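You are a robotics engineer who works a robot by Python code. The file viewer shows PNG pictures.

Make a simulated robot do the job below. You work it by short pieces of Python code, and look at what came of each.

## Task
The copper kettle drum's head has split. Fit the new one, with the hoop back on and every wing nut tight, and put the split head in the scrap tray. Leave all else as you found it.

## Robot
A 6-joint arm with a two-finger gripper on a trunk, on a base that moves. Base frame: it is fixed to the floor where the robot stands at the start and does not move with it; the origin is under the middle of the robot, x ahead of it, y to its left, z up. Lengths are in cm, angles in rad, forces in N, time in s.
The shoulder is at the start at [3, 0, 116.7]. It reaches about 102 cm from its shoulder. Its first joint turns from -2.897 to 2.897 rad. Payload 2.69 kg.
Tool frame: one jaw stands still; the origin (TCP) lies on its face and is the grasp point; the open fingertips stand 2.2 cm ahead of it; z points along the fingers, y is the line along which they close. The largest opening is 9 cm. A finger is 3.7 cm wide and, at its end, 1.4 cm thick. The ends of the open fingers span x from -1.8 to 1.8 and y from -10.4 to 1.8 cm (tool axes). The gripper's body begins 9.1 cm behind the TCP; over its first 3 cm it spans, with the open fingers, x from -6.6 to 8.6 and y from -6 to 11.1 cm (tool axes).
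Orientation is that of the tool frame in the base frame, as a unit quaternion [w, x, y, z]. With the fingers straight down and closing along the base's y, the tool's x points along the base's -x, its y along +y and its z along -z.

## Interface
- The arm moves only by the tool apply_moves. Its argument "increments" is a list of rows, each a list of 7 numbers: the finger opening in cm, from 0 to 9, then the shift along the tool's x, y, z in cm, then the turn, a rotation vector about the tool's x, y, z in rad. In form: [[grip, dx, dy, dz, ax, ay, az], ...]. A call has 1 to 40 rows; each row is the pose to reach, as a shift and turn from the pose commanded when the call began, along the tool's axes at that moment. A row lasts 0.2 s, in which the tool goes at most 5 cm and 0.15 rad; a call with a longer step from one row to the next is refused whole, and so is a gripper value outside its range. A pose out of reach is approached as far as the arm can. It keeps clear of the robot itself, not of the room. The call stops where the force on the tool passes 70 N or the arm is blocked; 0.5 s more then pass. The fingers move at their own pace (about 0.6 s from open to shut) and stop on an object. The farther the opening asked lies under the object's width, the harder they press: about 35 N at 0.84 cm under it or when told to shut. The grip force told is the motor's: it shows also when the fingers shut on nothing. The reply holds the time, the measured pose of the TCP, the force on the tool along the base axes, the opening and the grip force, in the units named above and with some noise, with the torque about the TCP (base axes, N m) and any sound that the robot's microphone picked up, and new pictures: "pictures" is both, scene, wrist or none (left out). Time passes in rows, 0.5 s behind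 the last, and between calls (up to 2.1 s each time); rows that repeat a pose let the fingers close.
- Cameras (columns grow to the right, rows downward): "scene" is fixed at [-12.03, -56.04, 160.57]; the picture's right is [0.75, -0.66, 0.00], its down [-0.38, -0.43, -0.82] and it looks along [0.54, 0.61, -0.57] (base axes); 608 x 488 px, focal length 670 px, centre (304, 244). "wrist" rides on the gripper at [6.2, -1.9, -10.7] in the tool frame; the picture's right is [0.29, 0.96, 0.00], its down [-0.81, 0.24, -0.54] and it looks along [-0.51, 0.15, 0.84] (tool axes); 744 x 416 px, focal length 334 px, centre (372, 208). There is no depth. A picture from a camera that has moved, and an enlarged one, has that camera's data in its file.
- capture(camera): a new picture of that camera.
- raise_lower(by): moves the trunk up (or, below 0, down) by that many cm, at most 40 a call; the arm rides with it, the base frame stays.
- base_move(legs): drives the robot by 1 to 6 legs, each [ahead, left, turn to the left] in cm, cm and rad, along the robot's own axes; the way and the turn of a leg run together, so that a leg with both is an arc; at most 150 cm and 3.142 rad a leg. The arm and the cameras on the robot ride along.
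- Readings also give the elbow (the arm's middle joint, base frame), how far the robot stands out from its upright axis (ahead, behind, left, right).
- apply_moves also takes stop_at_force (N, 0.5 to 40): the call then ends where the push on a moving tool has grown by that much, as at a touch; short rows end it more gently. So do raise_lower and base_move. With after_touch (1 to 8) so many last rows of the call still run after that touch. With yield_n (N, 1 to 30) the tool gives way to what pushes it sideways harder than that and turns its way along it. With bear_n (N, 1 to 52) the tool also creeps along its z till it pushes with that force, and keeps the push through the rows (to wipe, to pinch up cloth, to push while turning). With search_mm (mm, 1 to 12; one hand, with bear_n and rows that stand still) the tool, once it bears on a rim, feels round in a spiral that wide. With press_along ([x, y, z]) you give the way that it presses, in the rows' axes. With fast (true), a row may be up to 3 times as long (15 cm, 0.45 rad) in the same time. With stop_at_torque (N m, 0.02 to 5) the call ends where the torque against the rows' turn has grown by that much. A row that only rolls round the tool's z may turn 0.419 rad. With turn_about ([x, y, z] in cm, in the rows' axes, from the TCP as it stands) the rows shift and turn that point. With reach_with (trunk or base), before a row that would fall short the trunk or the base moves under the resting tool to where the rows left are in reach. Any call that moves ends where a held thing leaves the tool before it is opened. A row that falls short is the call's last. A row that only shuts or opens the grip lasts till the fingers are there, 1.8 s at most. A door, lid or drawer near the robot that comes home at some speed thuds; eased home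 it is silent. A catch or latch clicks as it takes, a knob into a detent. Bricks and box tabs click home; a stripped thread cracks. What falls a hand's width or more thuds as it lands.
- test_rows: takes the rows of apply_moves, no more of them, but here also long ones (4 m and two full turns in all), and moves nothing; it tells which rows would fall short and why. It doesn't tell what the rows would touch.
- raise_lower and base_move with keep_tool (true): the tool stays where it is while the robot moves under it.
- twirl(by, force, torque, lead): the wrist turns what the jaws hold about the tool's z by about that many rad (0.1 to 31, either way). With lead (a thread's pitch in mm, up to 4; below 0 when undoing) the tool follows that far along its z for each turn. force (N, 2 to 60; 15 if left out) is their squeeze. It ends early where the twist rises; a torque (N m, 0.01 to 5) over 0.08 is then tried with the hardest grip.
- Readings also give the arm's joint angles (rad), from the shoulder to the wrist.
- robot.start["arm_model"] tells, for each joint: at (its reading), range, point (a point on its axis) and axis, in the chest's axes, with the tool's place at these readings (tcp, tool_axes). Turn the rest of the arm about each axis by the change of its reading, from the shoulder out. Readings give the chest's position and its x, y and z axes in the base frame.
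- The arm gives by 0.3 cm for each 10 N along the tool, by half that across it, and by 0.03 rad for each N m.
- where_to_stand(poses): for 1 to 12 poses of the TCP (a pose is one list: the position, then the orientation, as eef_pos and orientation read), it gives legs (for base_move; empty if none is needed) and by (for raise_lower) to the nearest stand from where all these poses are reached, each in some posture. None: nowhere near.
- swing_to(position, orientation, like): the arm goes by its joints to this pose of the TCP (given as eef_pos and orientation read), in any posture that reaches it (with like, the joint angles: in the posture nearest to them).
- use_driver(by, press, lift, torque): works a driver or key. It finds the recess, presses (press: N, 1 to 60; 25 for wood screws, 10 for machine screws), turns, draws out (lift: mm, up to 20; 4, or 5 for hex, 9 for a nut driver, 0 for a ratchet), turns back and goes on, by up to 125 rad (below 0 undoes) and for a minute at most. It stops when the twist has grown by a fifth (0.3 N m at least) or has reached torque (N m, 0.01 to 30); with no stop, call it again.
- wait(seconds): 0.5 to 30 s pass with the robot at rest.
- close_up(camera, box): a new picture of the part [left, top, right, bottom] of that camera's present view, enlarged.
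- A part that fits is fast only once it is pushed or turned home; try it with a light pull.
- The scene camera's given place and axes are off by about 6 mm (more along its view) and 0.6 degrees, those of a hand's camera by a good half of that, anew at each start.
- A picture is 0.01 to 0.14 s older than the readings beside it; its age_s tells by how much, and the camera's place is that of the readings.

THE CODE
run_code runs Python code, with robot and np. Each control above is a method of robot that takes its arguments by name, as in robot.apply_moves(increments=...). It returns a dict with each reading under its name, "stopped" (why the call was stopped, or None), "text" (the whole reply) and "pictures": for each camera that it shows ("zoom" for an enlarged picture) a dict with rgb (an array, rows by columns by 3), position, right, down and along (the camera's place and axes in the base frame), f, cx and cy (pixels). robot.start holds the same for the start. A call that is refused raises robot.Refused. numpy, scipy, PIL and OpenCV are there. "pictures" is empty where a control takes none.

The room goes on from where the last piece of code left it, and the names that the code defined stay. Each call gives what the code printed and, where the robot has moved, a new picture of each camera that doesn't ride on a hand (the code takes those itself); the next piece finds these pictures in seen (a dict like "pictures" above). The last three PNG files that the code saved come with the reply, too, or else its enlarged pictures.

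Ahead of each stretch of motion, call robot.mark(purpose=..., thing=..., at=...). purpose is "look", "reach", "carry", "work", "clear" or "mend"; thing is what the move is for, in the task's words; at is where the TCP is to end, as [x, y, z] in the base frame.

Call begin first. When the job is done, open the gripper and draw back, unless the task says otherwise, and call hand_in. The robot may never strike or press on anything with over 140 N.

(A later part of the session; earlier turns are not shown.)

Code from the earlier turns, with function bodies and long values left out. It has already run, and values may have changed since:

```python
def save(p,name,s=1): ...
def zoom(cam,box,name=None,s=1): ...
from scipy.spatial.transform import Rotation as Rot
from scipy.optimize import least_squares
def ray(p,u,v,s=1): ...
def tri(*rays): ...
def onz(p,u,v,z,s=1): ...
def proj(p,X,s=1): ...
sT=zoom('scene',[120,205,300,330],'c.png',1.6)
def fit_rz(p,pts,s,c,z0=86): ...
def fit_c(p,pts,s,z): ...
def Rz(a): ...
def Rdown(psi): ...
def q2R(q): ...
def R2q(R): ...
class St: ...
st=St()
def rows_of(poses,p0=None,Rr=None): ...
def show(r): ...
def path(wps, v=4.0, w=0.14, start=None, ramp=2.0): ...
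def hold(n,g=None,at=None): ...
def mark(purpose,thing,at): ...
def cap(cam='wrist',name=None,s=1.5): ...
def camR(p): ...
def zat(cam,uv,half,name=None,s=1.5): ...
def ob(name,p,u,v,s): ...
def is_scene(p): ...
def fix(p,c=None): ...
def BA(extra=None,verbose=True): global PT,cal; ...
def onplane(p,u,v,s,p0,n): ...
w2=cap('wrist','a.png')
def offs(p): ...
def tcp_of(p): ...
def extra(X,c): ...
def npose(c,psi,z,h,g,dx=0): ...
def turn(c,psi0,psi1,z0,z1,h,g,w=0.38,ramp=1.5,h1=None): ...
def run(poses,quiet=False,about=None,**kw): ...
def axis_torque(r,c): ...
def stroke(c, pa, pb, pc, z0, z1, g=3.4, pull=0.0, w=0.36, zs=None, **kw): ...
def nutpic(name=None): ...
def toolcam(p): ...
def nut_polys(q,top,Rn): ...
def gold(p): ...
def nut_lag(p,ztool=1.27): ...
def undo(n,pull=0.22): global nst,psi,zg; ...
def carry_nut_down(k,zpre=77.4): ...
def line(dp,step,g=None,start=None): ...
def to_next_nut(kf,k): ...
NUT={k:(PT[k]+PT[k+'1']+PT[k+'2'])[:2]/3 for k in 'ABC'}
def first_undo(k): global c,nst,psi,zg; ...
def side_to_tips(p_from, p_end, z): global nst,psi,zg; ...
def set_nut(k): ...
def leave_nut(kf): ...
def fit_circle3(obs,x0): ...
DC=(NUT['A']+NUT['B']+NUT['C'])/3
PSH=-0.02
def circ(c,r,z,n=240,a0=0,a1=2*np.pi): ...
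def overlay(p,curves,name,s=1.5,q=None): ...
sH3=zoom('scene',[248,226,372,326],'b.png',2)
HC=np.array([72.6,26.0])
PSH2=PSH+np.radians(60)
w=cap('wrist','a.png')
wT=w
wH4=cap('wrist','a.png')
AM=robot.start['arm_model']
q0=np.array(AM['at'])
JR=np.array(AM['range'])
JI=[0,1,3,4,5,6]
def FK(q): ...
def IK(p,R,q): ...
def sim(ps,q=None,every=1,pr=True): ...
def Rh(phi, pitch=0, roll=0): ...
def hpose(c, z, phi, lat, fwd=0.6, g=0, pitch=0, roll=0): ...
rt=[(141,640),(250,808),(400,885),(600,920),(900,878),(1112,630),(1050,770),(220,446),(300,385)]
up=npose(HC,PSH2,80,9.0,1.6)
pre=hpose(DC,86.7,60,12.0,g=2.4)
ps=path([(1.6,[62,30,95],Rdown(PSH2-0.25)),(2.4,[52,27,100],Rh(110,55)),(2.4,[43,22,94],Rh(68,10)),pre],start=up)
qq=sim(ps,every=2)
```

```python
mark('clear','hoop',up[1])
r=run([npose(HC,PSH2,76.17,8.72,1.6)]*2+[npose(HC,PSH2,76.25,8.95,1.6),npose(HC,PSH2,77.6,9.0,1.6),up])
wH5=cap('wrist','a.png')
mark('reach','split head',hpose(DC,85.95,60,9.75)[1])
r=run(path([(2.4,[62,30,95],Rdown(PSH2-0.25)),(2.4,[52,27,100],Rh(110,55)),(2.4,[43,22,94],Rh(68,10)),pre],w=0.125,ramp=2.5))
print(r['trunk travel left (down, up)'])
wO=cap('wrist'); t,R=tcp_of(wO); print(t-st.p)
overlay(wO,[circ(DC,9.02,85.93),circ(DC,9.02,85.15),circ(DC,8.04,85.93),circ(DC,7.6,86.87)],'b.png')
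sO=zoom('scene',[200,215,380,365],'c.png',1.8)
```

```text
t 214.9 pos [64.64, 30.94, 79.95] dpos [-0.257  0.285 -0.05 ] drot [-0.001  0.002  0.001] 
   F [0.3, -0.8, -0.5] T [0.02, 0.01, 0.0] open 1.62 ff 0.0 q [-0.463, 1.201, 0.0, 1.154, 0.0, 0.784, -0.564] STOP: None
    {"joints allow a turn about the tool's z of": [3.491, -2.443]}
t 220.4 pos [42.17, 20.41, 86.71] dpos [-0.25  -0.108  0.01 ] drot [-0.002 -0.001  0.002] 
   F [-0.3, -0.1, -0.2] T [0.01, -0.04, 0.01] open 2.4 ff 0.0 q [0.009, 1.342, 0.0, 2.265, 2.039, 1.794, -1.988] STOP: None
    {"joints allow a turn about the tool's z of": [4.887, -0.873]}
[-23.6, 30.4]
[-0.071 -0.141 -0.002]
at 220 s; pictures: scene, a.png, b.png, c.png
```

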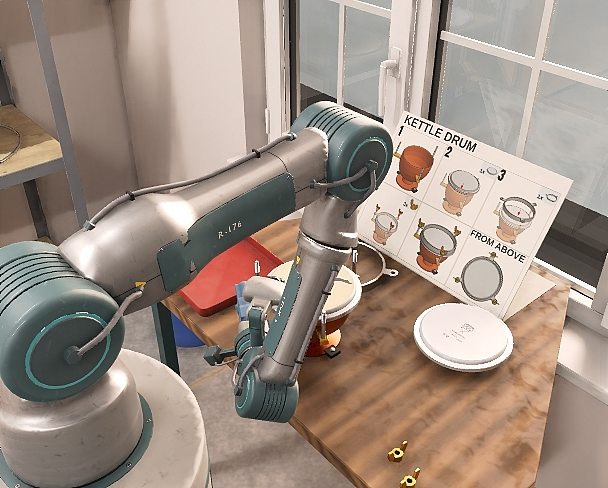

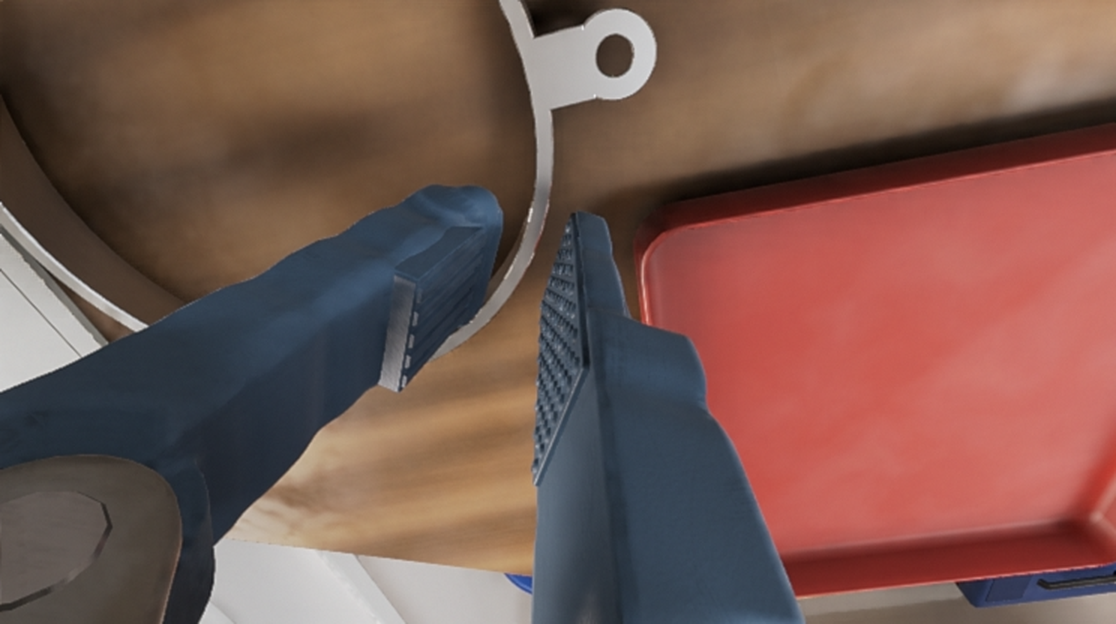

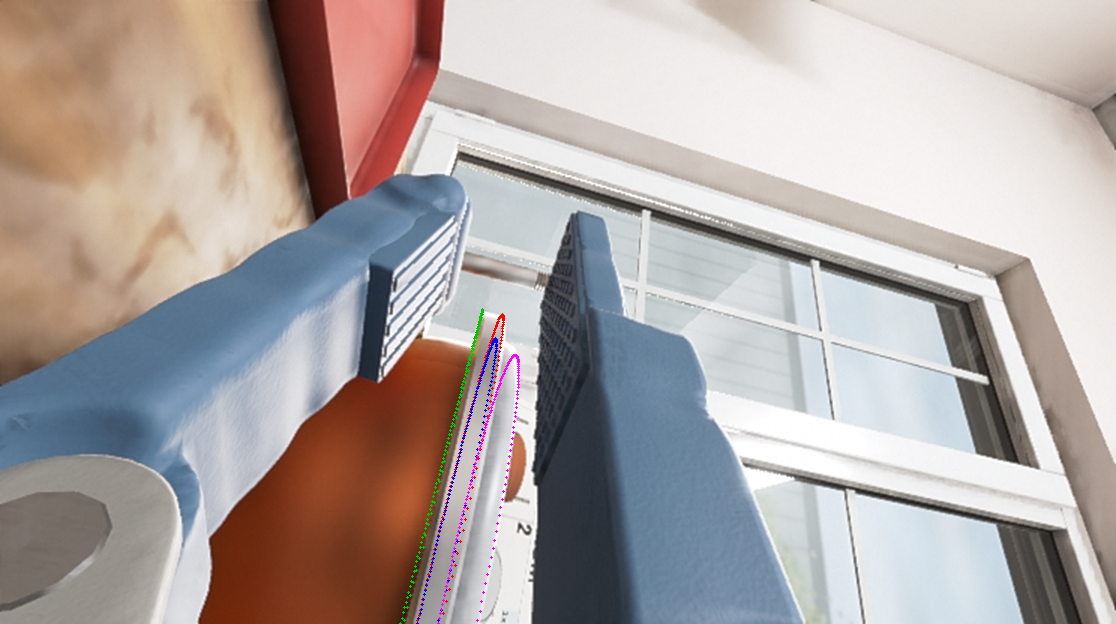

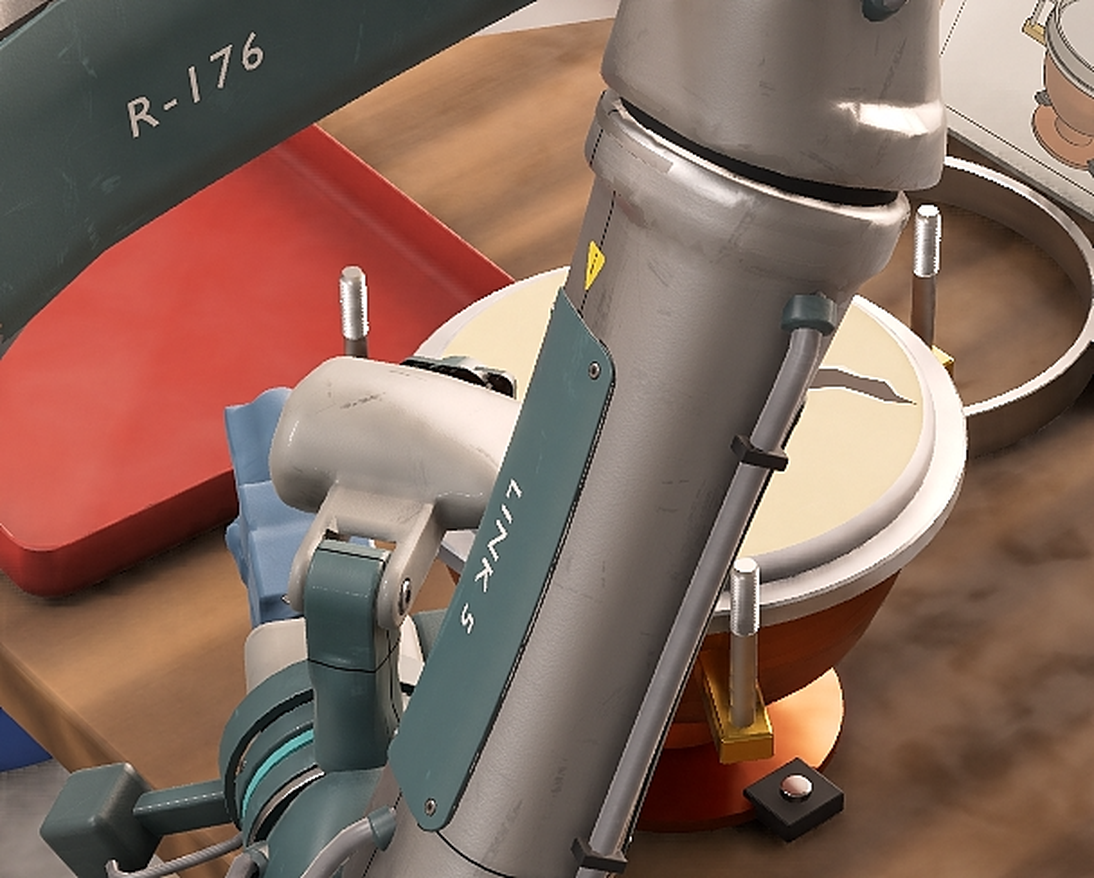

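```python
HB=[230,170,430,290]
wOz=zoom('wrist',HB); 
def headcurves(c,zt): return [circ(c,9.02,zt),circ(c,9.02,zt-0.78),circ(c,8.04,zt),circ(c,7.6,zt+0.94)]
overlay(wOz,headcurves(DC,85.93),'a.png')
a=hpose(DC,86.25,60,10.4,g=2.0)
ps=path([a],v=0.5,ramp=0); ps+=line(hpose(DC,86.25,60,9.55)[1]-a[1],0.14,start=a)
r=run(ps,stop_at_force=3)
p=zoom('wrist',HB); t,R=tcp_of(p); print(R.T@(np.r_[DC,85.93]-t))
overlay(p,headcurves(DC,85.93),'b.png')
sO2=zoom('scene',[200,215,380,365],'c.png',1.8)
```

```text
t 223.0 pos [44.32, 19.39, 86.12] dpos [-0.221  0.097 -0.13 ] drot [-0.002 -0.001  0.002] 
   F [-0.5, 0.4, 0.9] T [-0.02, 0.01, 0.01] open 2.0 ff 0.0 q [0.045, 1.337, 0.0, 2.211, 2.014, 1.752, -1.939] STOP: None
    {"joints allow a turn about the tool's z of": [4.887, -1.047]}
[-9.701 -0.186  0.685]
at 223 s; pictures: scene, a.png, b.png, c.png
```

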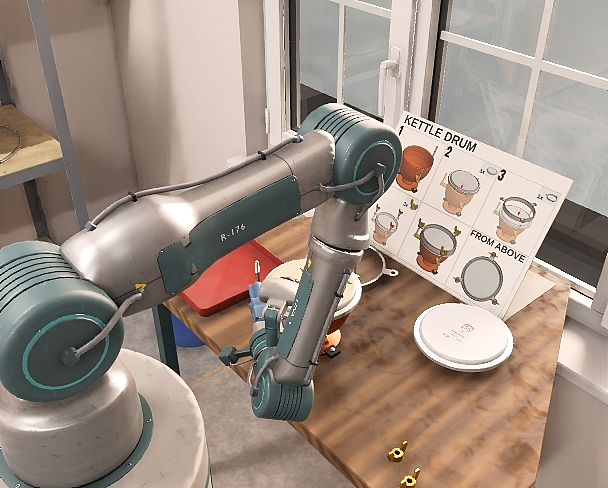

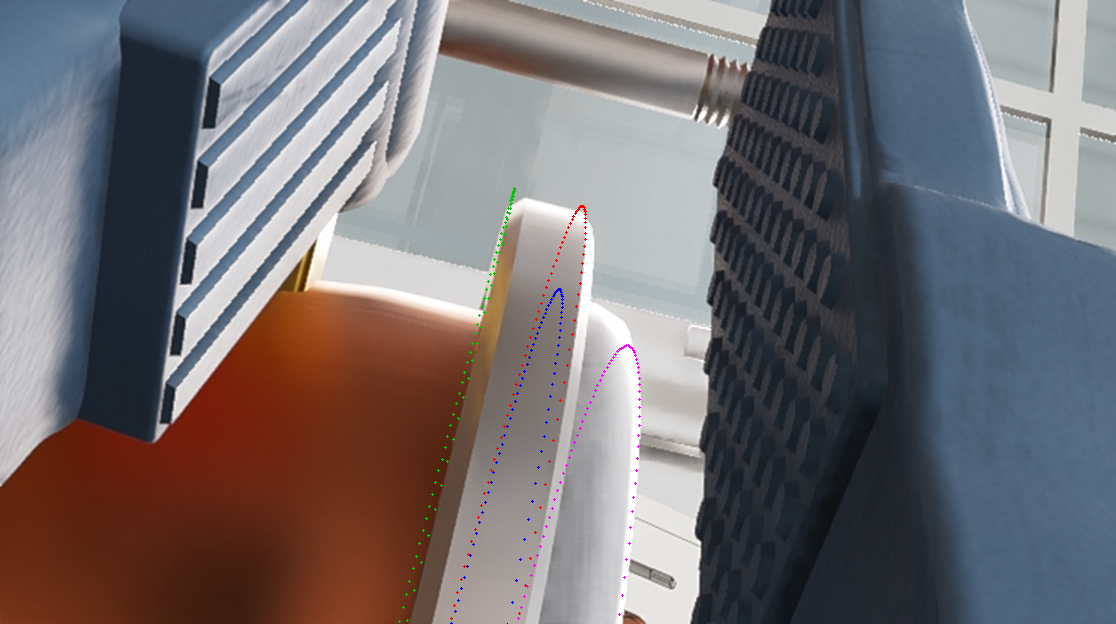

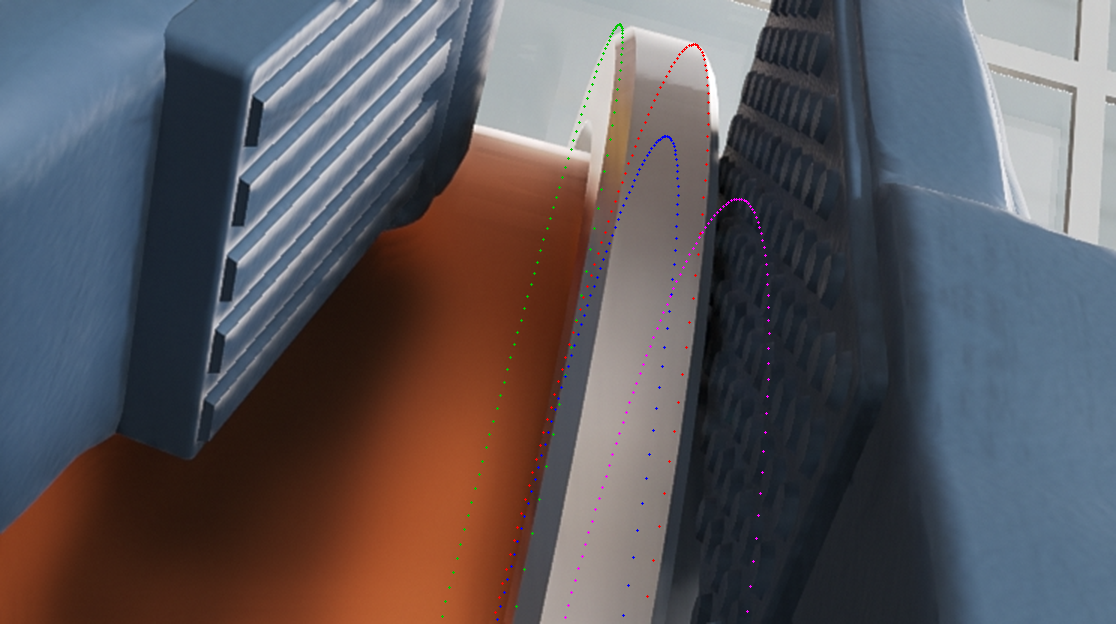

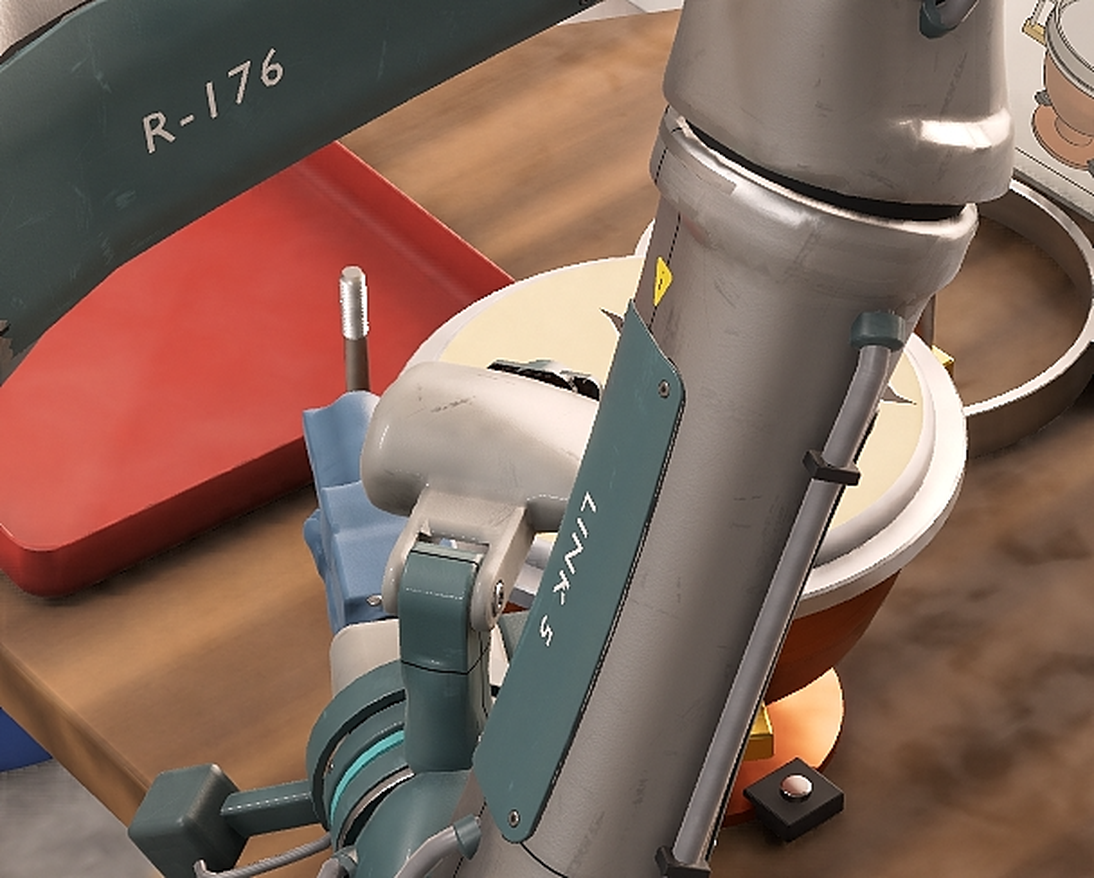

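```python
a=hpose(DC,86.15,60,9.48,g=2.0)
r=run([a]+hold(3,0,a))
p=zoom('wrist',HB,'a.png',1.5); t,R=tcp_of(p); print(R.T@(np.r_[DC,86.0]-t)); wOg=p
assert 0.4<r['opening']<1.0 and np.linalg.norm(r['contact_force'])<12
TC=np.array([51.7,42.5])
mark('carry','split head',hpose(TC,78.6,70,9.7,pitch=18,roll=17)[1])
r=run(path([hpose(DC,88.6,60,9.52,g=0)],v=0.5,ramp=1.5),stop_at_force=8)
p=zoom('wrist',HB,'b.png',1.5); wOl=p
sO3=zoom('scene',[200,215,380,365],'c.png',1.8)
```

```text
t 224.1 pos [44.47, 19.33, 85.91] dpos [-0.132  0.072 -0.24 ] drot [-0.003 -0.001  0.001] 
   F [0.8, 0.1, 0.2] T [-0.02, -0.07, 0.03] open 0.8 ff 35.1 q [0.044, 1.339, 0.0, 2.206, 2.018, 1.751, -1.937] STOP: None
    {'mean force': [0.27, 0.04, 0.46], "joints allow a turn about the tool's z of": [4.887, -1.047]}
[-9.581 -0.034  0.504]
t 225.8 pos [44.32, 19.25, 88.56] dpos [-0.247 -0.028 -0.04 ] drot [-0.002  0.002  0.001] 
   F [0.6, 0.5, 0.3] T [0.01, 0.02, 0.01] open 0.8 ff 34.7 q [0.047, 1.272, 0.0, 2.262, 2.016, 1.745, -1.925] STOP: None
    {"joints allow a turn about the tool's z of": [4.887, -1.047]}
at 226 s; pictures: scene, a.png, b.png, c.png
```

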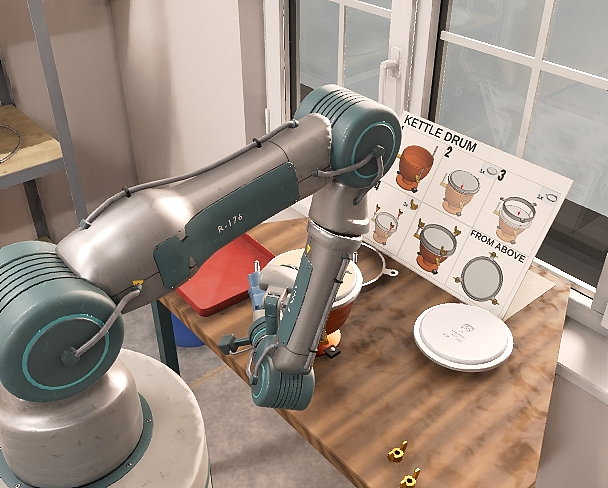

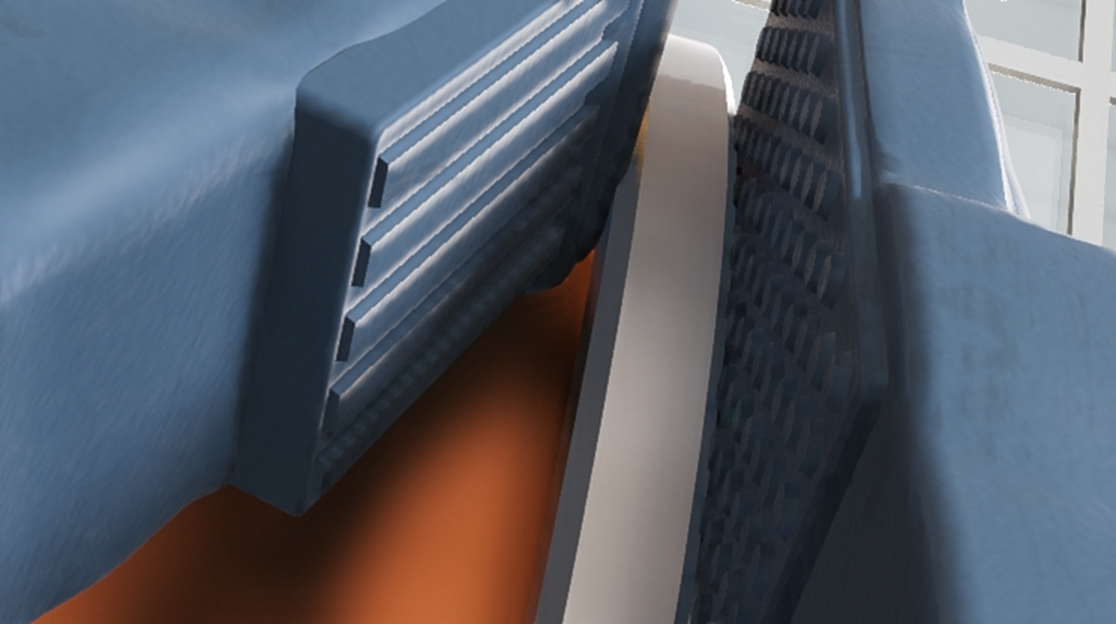

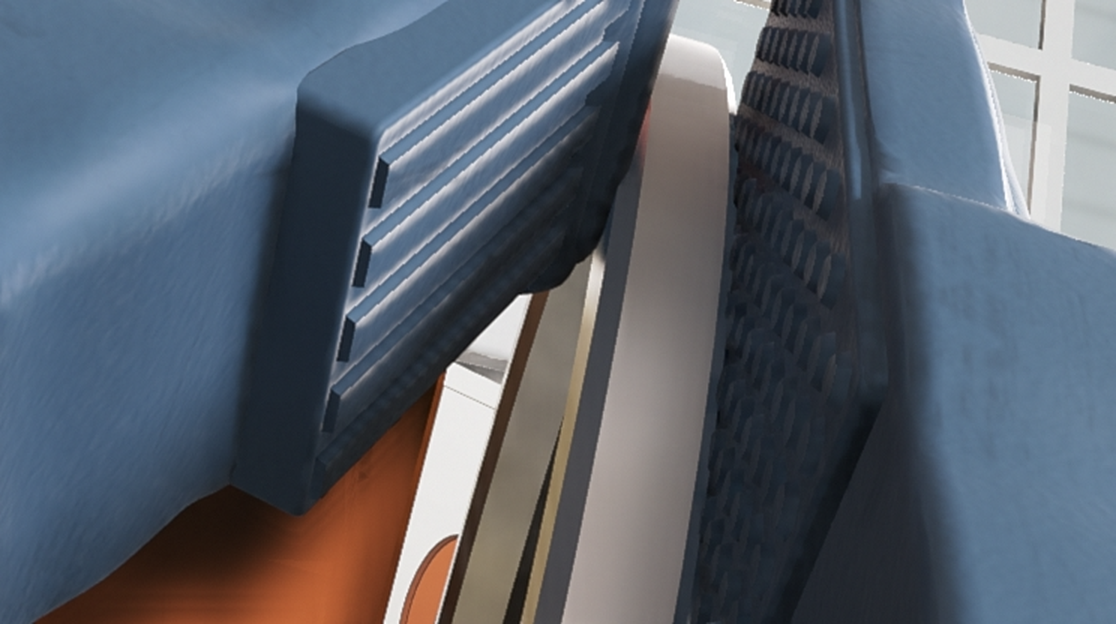

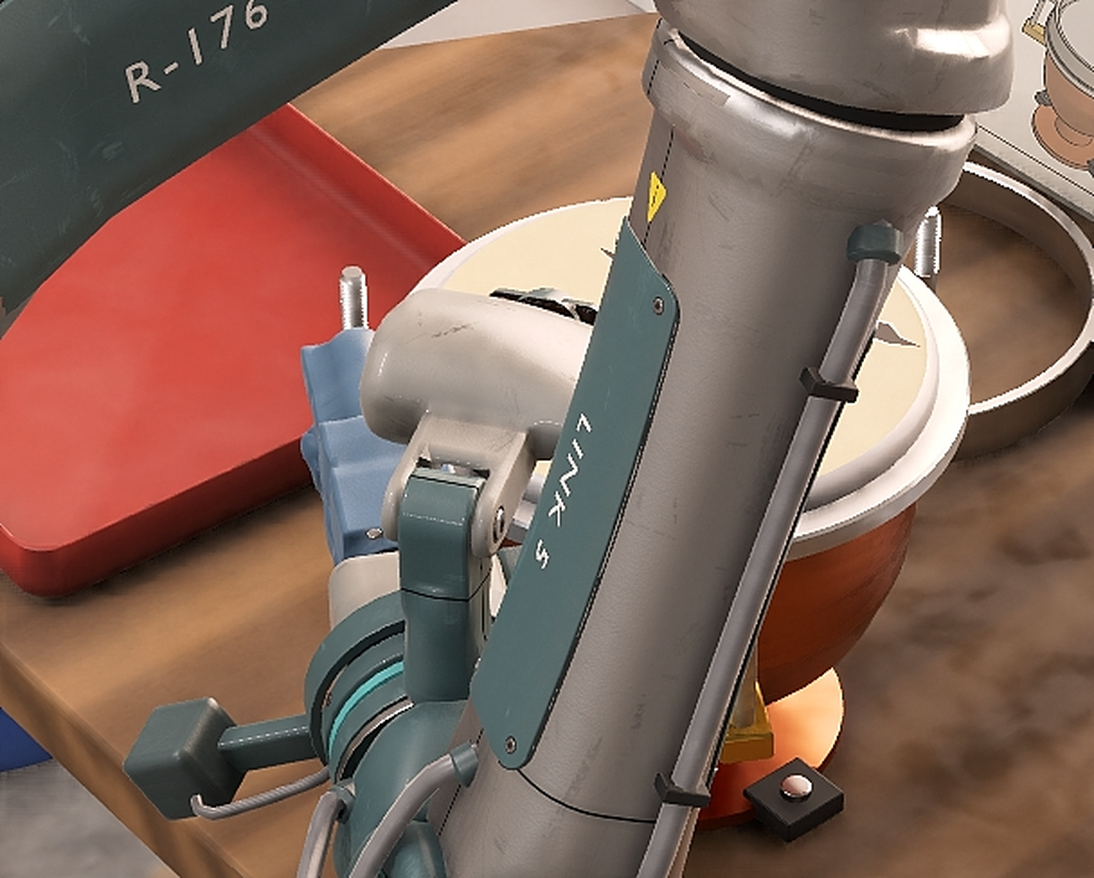

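```python
def seg(a,b,n=8): return np.linspace(a,b,n)
def finger_pts(w):
    piv=np.array([-5.05,-8.4]); cb=np.array([-2.9,0.75])
    a=np.linspace(0,2*np.pi,16)
    P=np.r_[cb+0.87*np.c_[np.cos(a),np.sin(a)],seg([-4.4,0.3],[-6.4,-8.2],14),[[-4.05,1.15]],seg([-2.6,0],[-3.35,-3.1],4)]
    L=np.linalg.norm(cb-piv); a0=np.arcsin((cb[0]-piv[0])/L); a1=np.arcsin((-w-0.9-piv[0])/L); d=a1-a0
    Q=(P-piv)@np.array([[np.cos(d),-np.sin(d)],[np.sin(d),np.cos(d)]])+piv
    return np.array([[x,*yz] for yz in Q for x in (-1.8,-0.9,0,0.9,1.8)])
def box(x,y,z,n=5): return np.array([[a,b,c_] for a in np.linspace(*x,n) for b in np.linspace(*y,n) for c_ in np.linspace(*z,n)])
def cyl(r,z0,z1): return np.concatenate([circ([0,0],r,z,16) for z in np.linspace(z0,z1,5)])
BODY=np.r_[box((-2.7,2.7),(-6,2.3),(-9.1,-14)),box((4,8.6),(-4.3,0),(-9.1,-14)),box((-6.6,-3),(-1.8,1.8),(-9.1,-12.6)),box((-4,4),(7,13),(-9.1,-19)),cyl(4.5,-13,-19),cyl(7,-19,-30),box((-1.7,1.7),(0,1.4),(2.2,-9),7)]
def grip_pts(g,p,R): return np.r_[finger_pts(max(g,0.8)),BODY]@R.T+p
print(finger_pts(0.8)[:80,2].max(),finger_pts(1.44)[:80,2].max())
for z in (76.2,76.6,77.0):
    print(z,[onz(fix(w2),u,v,z,1.5)[:2] for u,v in [(800,63),(950,124),(650,155),(750,411),(930,295)]],'\n   ',[onz(fix(wH4),u,v,z,1.5)[:2] for u,v in [(800,275),(1100,228)]],[onz(fix(wT),u,v,z,1.5)[:2] for u,v in [(800,222),(654,310),(900,599)]],[onz(fix(sT),u,v,z,1.6)[:2] for u,v in [(300,489),(600,547),(400,246),(750,259)]])
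```

```text
1.2515778953061307 1.4692446300714437
76.2 [array([40.87 , 37.896]), array([41.324, 47.277]), array([47.312, 32.191]), array([63.284, 46.569]), array([50.793, 53.166])] 
    [array([58.97 , 31.541]), array([52.229, 31.985])] [array([57.715, 31.597]), array([62.376, 33.589]), array([52.675, 54.053])] [array([40.981, 43.05 ]), array([47.398, 32.755]), array([52.974, 54.342]), array([63.261, 44.004])]
76.6 [array([40.881, 37.72 ]), array([41.328, 46.969]), array([47.232, 32.095]), array([62.981, 46.271]), array([50.664, 52.776])] 
    [array([59.127, 31.283]), array([52.634, 31.711])] [array([57.875, 31.392]), array([62.403, 33.327]), array([52.979, 53.209])] [array([40.734, 42.58 ]), array([47.12 , 32.334]), array([52.669, 53.818]), array([62.907, 43.529])]
77.0 [array([40.891, 37.544]), array([41.332, 46.662]), array([47.153, 31.998]), array([62.678, 45.974]), array([50.536, 52.386])] 
    [array([59.285, 31.026]), array([53.039, 31.437])] [array([58.035, 31.187]), array([62.43 , 33.066]), array([53.282, 52.365])] [array([40.486, 42.11 ]), array([46.842, 31.913]), array([52.365, 53.294]), array([62.554, 43.055])]
at 226 s; pictures: none, as the robot has not moved
```

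```python
TC=np.array([51.85,42.3]); ZF=74.2
def d_tray(P):
    Q=(P-np.r_[TC,0])@Rz(-0.035); m=np.abs(Q[:,:2]); 
    dxy=np.where(m.max(1)<10.55,10.55-m.max(1),np.linalg.norm(np.maximum(m-10.55,0),axis=1))-0.2
    return np.minimum(np.hypot(np.maximum(dxy,0),np.maximum(P[:,2]-76.85,0)),np.where(P[:,0]>37,P[:,2]-ZF,99))
def d_drum(P,rr=7.9):
    d=np.hypot(np.maximum(np.linalg.norm(P[:,:2]-DC,axis=1)-rr,0),np.maximum(P[:,2]-86.9,0))
    for k in 'ABC':
        d=np.minimum(d,np.hypot(np.maximum(np.linalg.norm(P[:,:2]-NUT[k],axis=1)-np.where(P[:,2]<83.3,1.2,0.4),0),np.maximum(np.maximum(P[:,2]-89.15,81.8-P[:,2]),0)))
    return d
HEADP=np.array([[-9.58+9.0*np.cos(a),y,0.5+9.0*np.sin(a)] for a in np.linspace(0,2*np.pi,72) for y in (-0.8,0)])
def tray_pose(phi,pi_,ro,dz=0):
    R=Rh(phi,pi_,ro); Hp=HEADP@R.T; lo=Hp[Hp[:,2].argmin()]; cen=R@[-9.58,-0.8,0.5]
    u=(cen-lo)[:2]; u/=np.linalg.norm(u)
    return (0,np.r_[TC-u*8.8,ZF+dz]-lo,R)
res=[]
for phi in (60,70,80,90):
    for pi_ in range(6,34,2):
        for ro in range(0,30,2):
            g,p_,R=tray_pose(phi,pi_,ro); G=grip_pts(1.3,p_,R)
            a,b=d_tray(G).min(),d_drum(G).min()
            if a>0.4 and b>1.5: res.append((round((p_+R@[-9.58,-0.8,0.5])[2]-ZF,2),phi,pi_,ro,round(a,2),round(b,2),p_))
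res.sort(key=lambda x:x[0]); 
for x in res[:12]: print(x)
```

```text
(np.float64(3.65), 60, 16, 18, np.float64(0.61), np.float64(6.7), array([45.009, 47.309, 81.562]))
(np.float64(3.65), 60, 18, 16, np.float64(0.55), np.float64(6.84), array([44.906, 47.447, 81.243]))
(np.float64(3.65), 70, 16, 18, np.float64(0.59), np.float64(3.63), array([44.243, 46.045, 81.562]))
(np.float64(3.65), 70, 18, 16, np.float64(0.57), np.float64(3.83), array([44.117, 46.163, 81.243]))
(np.float64(3.67), 60, 10, 22, np.float64(0.51), np.float64(6.45), array([45.12 , 46.722, 82.218]))
(np.float64(3.69), 60, 14, 20, np.float64(0.71), np.float64(6.56), array([45.126, 47.147, 81.924]))
(np.float64(3.69), 60, 20, 14, np.float64(0.54), np.float64(7.04), array([44.795, 47.621, 80.972]))
(np.float64(3.69), 70, 14, 20, np.float64(0.65), np.float64(3.44), array([44.386, 45.906, 81.924]))
(np.float64(3.69), 70, 20, 14, np.float64(0.6), np.float64(4.06), array([43.978, 46.315, 80.972]))
(np.float64(3.76), 60, 6, 24, np.float64(0.43), np.float64(5.56), array([45.135, 46.301, 82.613]))
(np.float64(3.79), 60, 12, 22, np.float64(0.85), np.float64(6.38), array([45.258, 46.896, 82.33 ]))
(np.float64(3.79), 60, 22, 12, np.float64(0.59), np.float64(7.2), array([44.713, 47.73 , 80.751]))
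at 226 s; pictures: none, as the robot has not moved
```

```python
fin=tray_pose(62,11,22.5,1.2)
ps=path([(0,[43.6,20.3,95.5],Rh(60,3,2)),(0,[42,33,96],Rh(61,8,6)),(0,[44.6,45.6,91.5],Rh(62,11,19)),fin],v=3,ramp=3)
for g,p_,R in ps:
    G=grip_pts(0.8,p_,R); Hh=HEADP@R.T+p_
    print(p_,round(d_drum(G).min(),1),round(d_drum(Hh).min(),1),round(d_tray(G).min(),1),round(d_tray(Hh).min(),1))
sim(ps,every=4); print(robot.test_rows(increments=rows_of(ps))['text'])
```

```text
[44.516 19.282 89.083] 0.0 1.2 8.5 13.7
[44.363 19.334 90.531] 0.2 1.3 10.0 14.8
[44.099 19.554 92.934] 2.0 3.0 12.5 16.7
[43.665 20.186 95.411] 4.4 5.1 15.2 18.4
[43.125 22.076 95.723] 5.1 5.4 15.7 17.8
[42.662 24.949 95.864] 4.9 6.4 16.0 17.0
[42.318 27.842 95.943] 5.8 6.5 16.2 16.4
[42.077 30.745 95.988] 7.1 6.6 15.7 16.0
[42.015 33.657 95.985] 7.5 6.5 15.0 15.6
[42.326 36.532 95.653] 6.8 5.1 14.1 14.5
[42.856 39.325 95.016] 6.8 4.4 13.1 13.4
[43.505 42.012 94.1  ] 7.1 5.2 12.2 11.7
[44.216 44.495 92.764] 7.6 7.0 10.9 9.5
[44.701 45.826 90.808] 7.1 8.3 9.1 6.7
[44.947 46.341 87.969] 5.9 8.9 6.2 3.7
[45.061 46.545 85.553] 5.7 8.3 3.9 1.6
[45.099 46.592 84.097] 5.7 8.4 2.5 1.2
[45.107 46.596 83.611] 5.7 8.5 2.0 1.2
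0 [44.516 19.282 89.083] [ 0.044  1.261  2.264  2.022  1.741 -1.914] 0.0 
4 [43.125 22.076 95.723] [-0.054  1.033  2.445  2.14   1.68  -1.803] 0.0 
8 [42.015 33.657 95.985] [-0.445  0.964  2.42   2.528  1.626 -1.597] 0.0 
12 [44.216 44.495 92.764] [-0.673  1.019  2.181  2.741  1.441 -1.306] 0.0 
16 [45.099 46.592 84.097] [-0.698  1.239  1.986  2.763  1.455 -1.214] 0.0 
17 [45.107 46.596 83.611] [-0.698  1.251  1.976  2.763  1.458 -1.212] 0.0 
every row is in reach
at 226 s; pictures: scene
```

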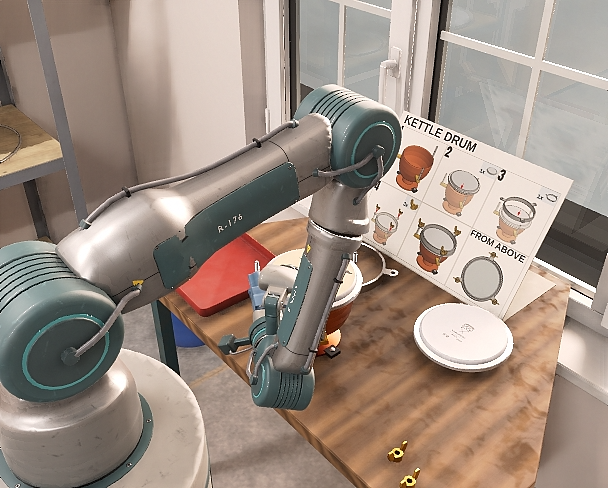

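```python
fin=tray_pose(67,11,22.5,1.0)
mark('carry','split head',tray_pose(67,11,22.5,0)[1])
ps=path([(0,[43.6,20.3,95.5],Rh(60,3,2)),(0,[42,33,96],Rh(64,8,6)),(0,[44.2,45.2,91.5],Rh(67,11,19)),fin],v=3,ramp=3)
r=run(ps)
p=zoom('wrist',HB,'a.png',1.5); w=cap('wrist','b.png')
sO4=zoom('scene',[130,195,330,345]); overlay(sO4,[HEADP@st.R.T+st.p],'c.png',1.8)
```

```text
t 230.6 pos [44.66, 46.02, 83.22] dpos [-0.098  0.028 -0.191] drot [ 0.003 -0.003  0.001] 
   F [0.9, -0.6, 0.4] T [0.01, 0.03, 0.0] open 0.8 ff 35.3 q [-0.646, 1.253, 0.0, 1.977, 2.623, 1.464, -1.225] STOP: None
    {"joints allow a turn about the tool's z of": [4.189, -1.745]}
at 231 s; pictures: scene, a.png, b.png, c.png
```

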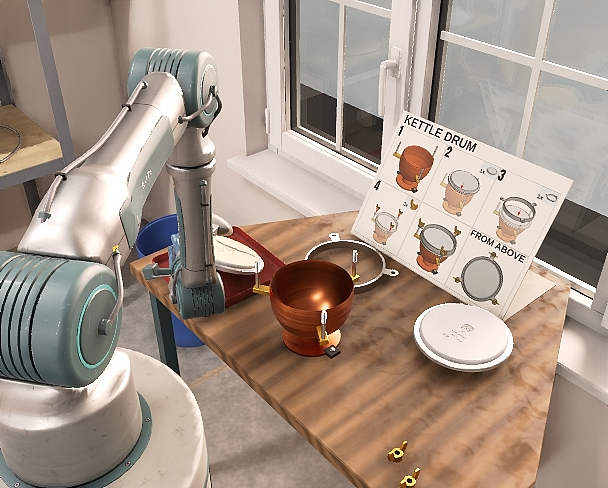

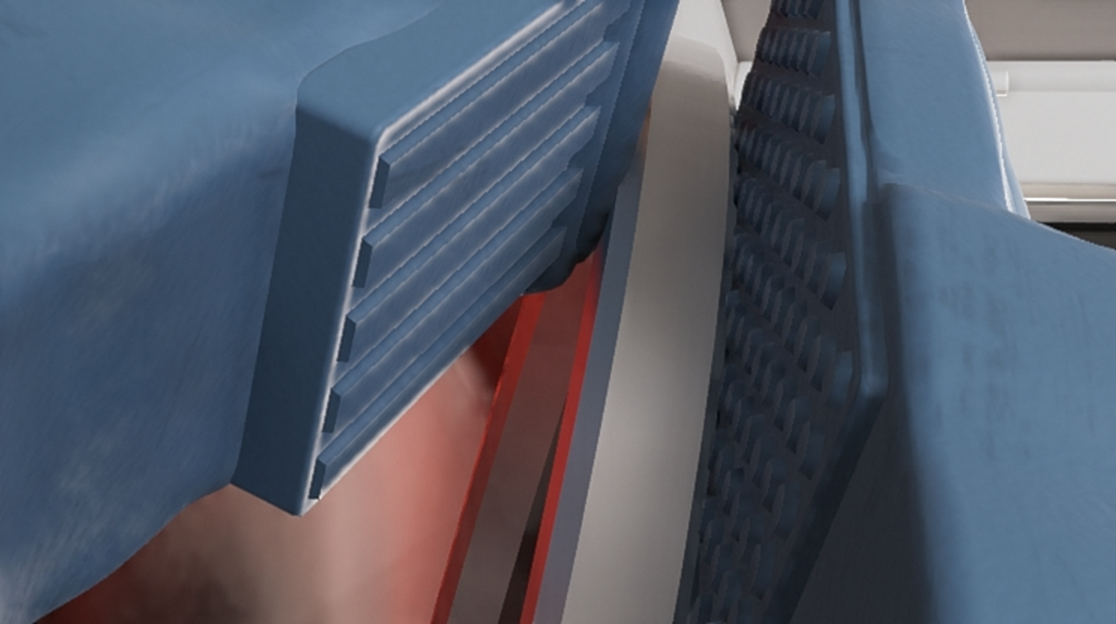

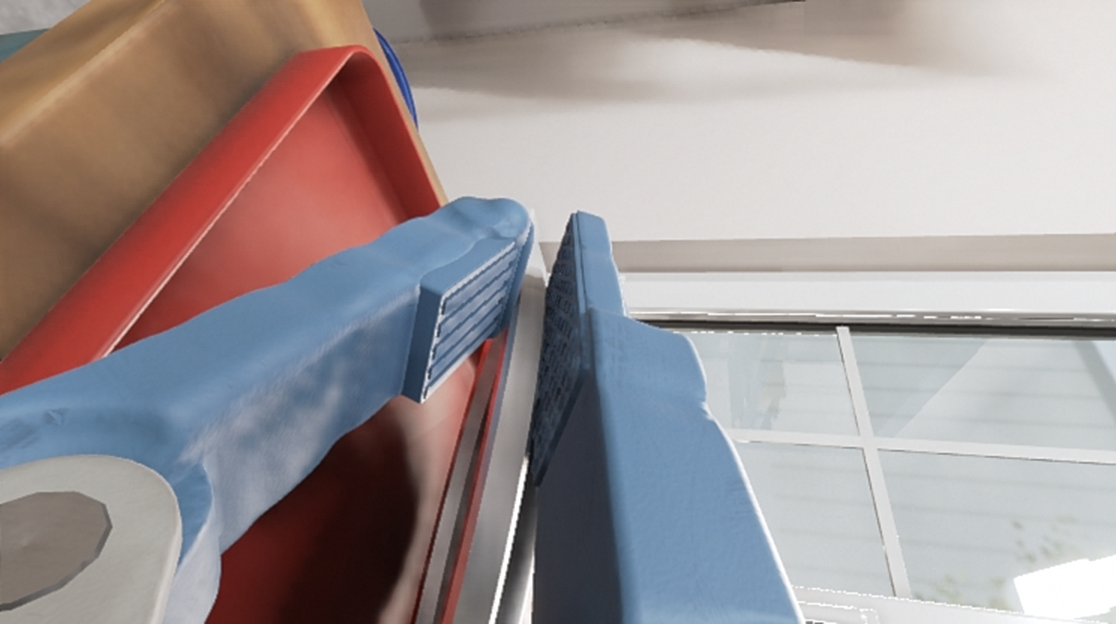

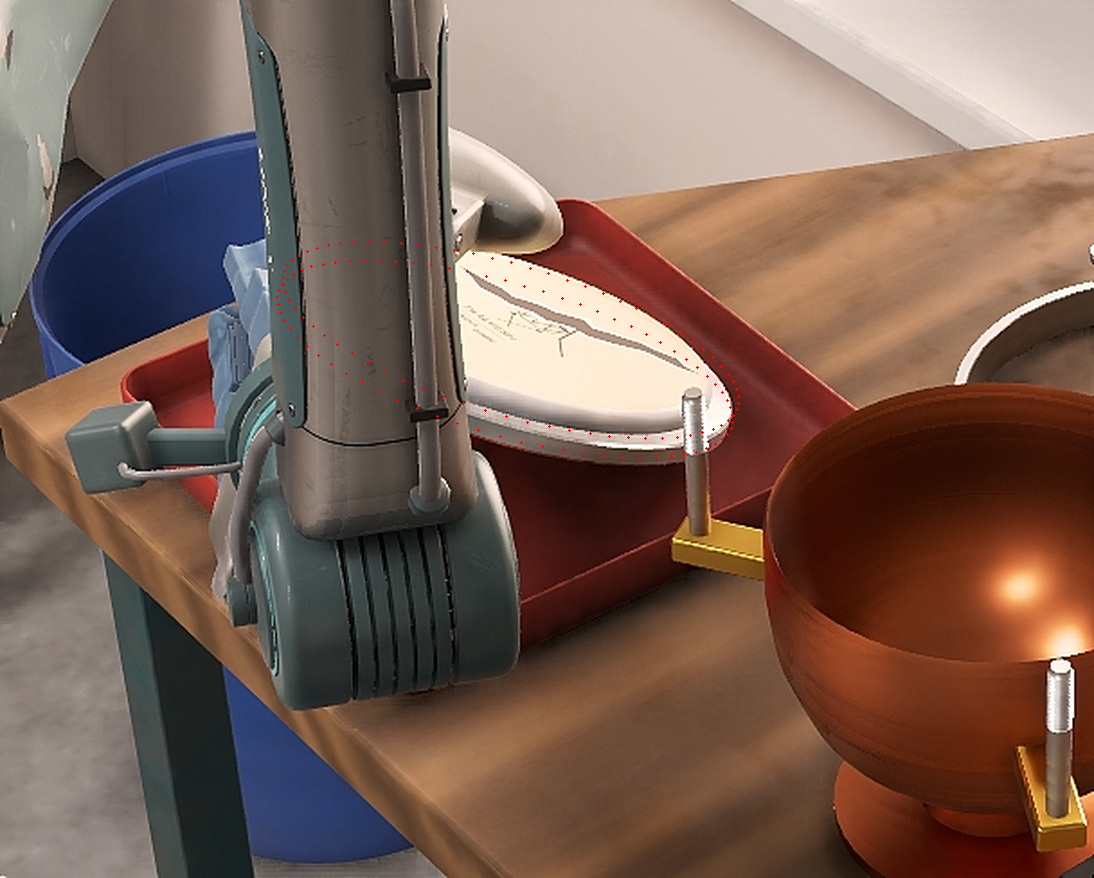

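```python
r=run(line([0,0,-0.95],0.19),stop_at_force=2.5); print(st.p)
zoom('scene',[130,195,330,345],'a.png',1.8)
out=st.R[:,0].copy(); out[2]=0; out/=np.linalg.norm(out)
mark('clear','split head',st.p+out*2.6)
ps=hold(2,1.35)+path([(1.35,st.p+out*2.6+[0,0,0.1],st.R)],v=0.7,ramp=1.5)
r=run(ps)
w=cap('wrist','b.png'); zoom('scene',[130,195,330,345],'c.png',1.8)
```

```text
t 232.1 pos [44.73, 46.07, 82.44] dpos [-0.028  0.078 -0.021] drot [ 0.004 -0.012  0.001] 
   F [-0.9, -0.2, 2.2] T [0.0, -0.2, 0.04] open 0.8 ff 34.2 q [-0.646, 1.278, 0.0, 1.958, 2.625, 1.47, -1.236] STOP: None
    {"joints allow a turn about the tool's z of": [4.189, -1.745]}
[44.758 45.992 82.461]
t 234.8 pos [42.31, 47.26, 82.45] dpos [-0.142  0.067 -0.111] drot [-0.001 -0.002 -0.001] 
   F [0.5, 0.8, 0.0] T [0.03, 0.04, -0.02] open 1.39 ff 0.0 q [-0.705, 1.274, 0.0, 1.988, 2.686, 1.489, -1.234] STOP: None
    {"joints allow a turn about the tool's z of": [4.189, -1.745]}
at 235 s; pictures: scene, a.png, b.png, c.png
```

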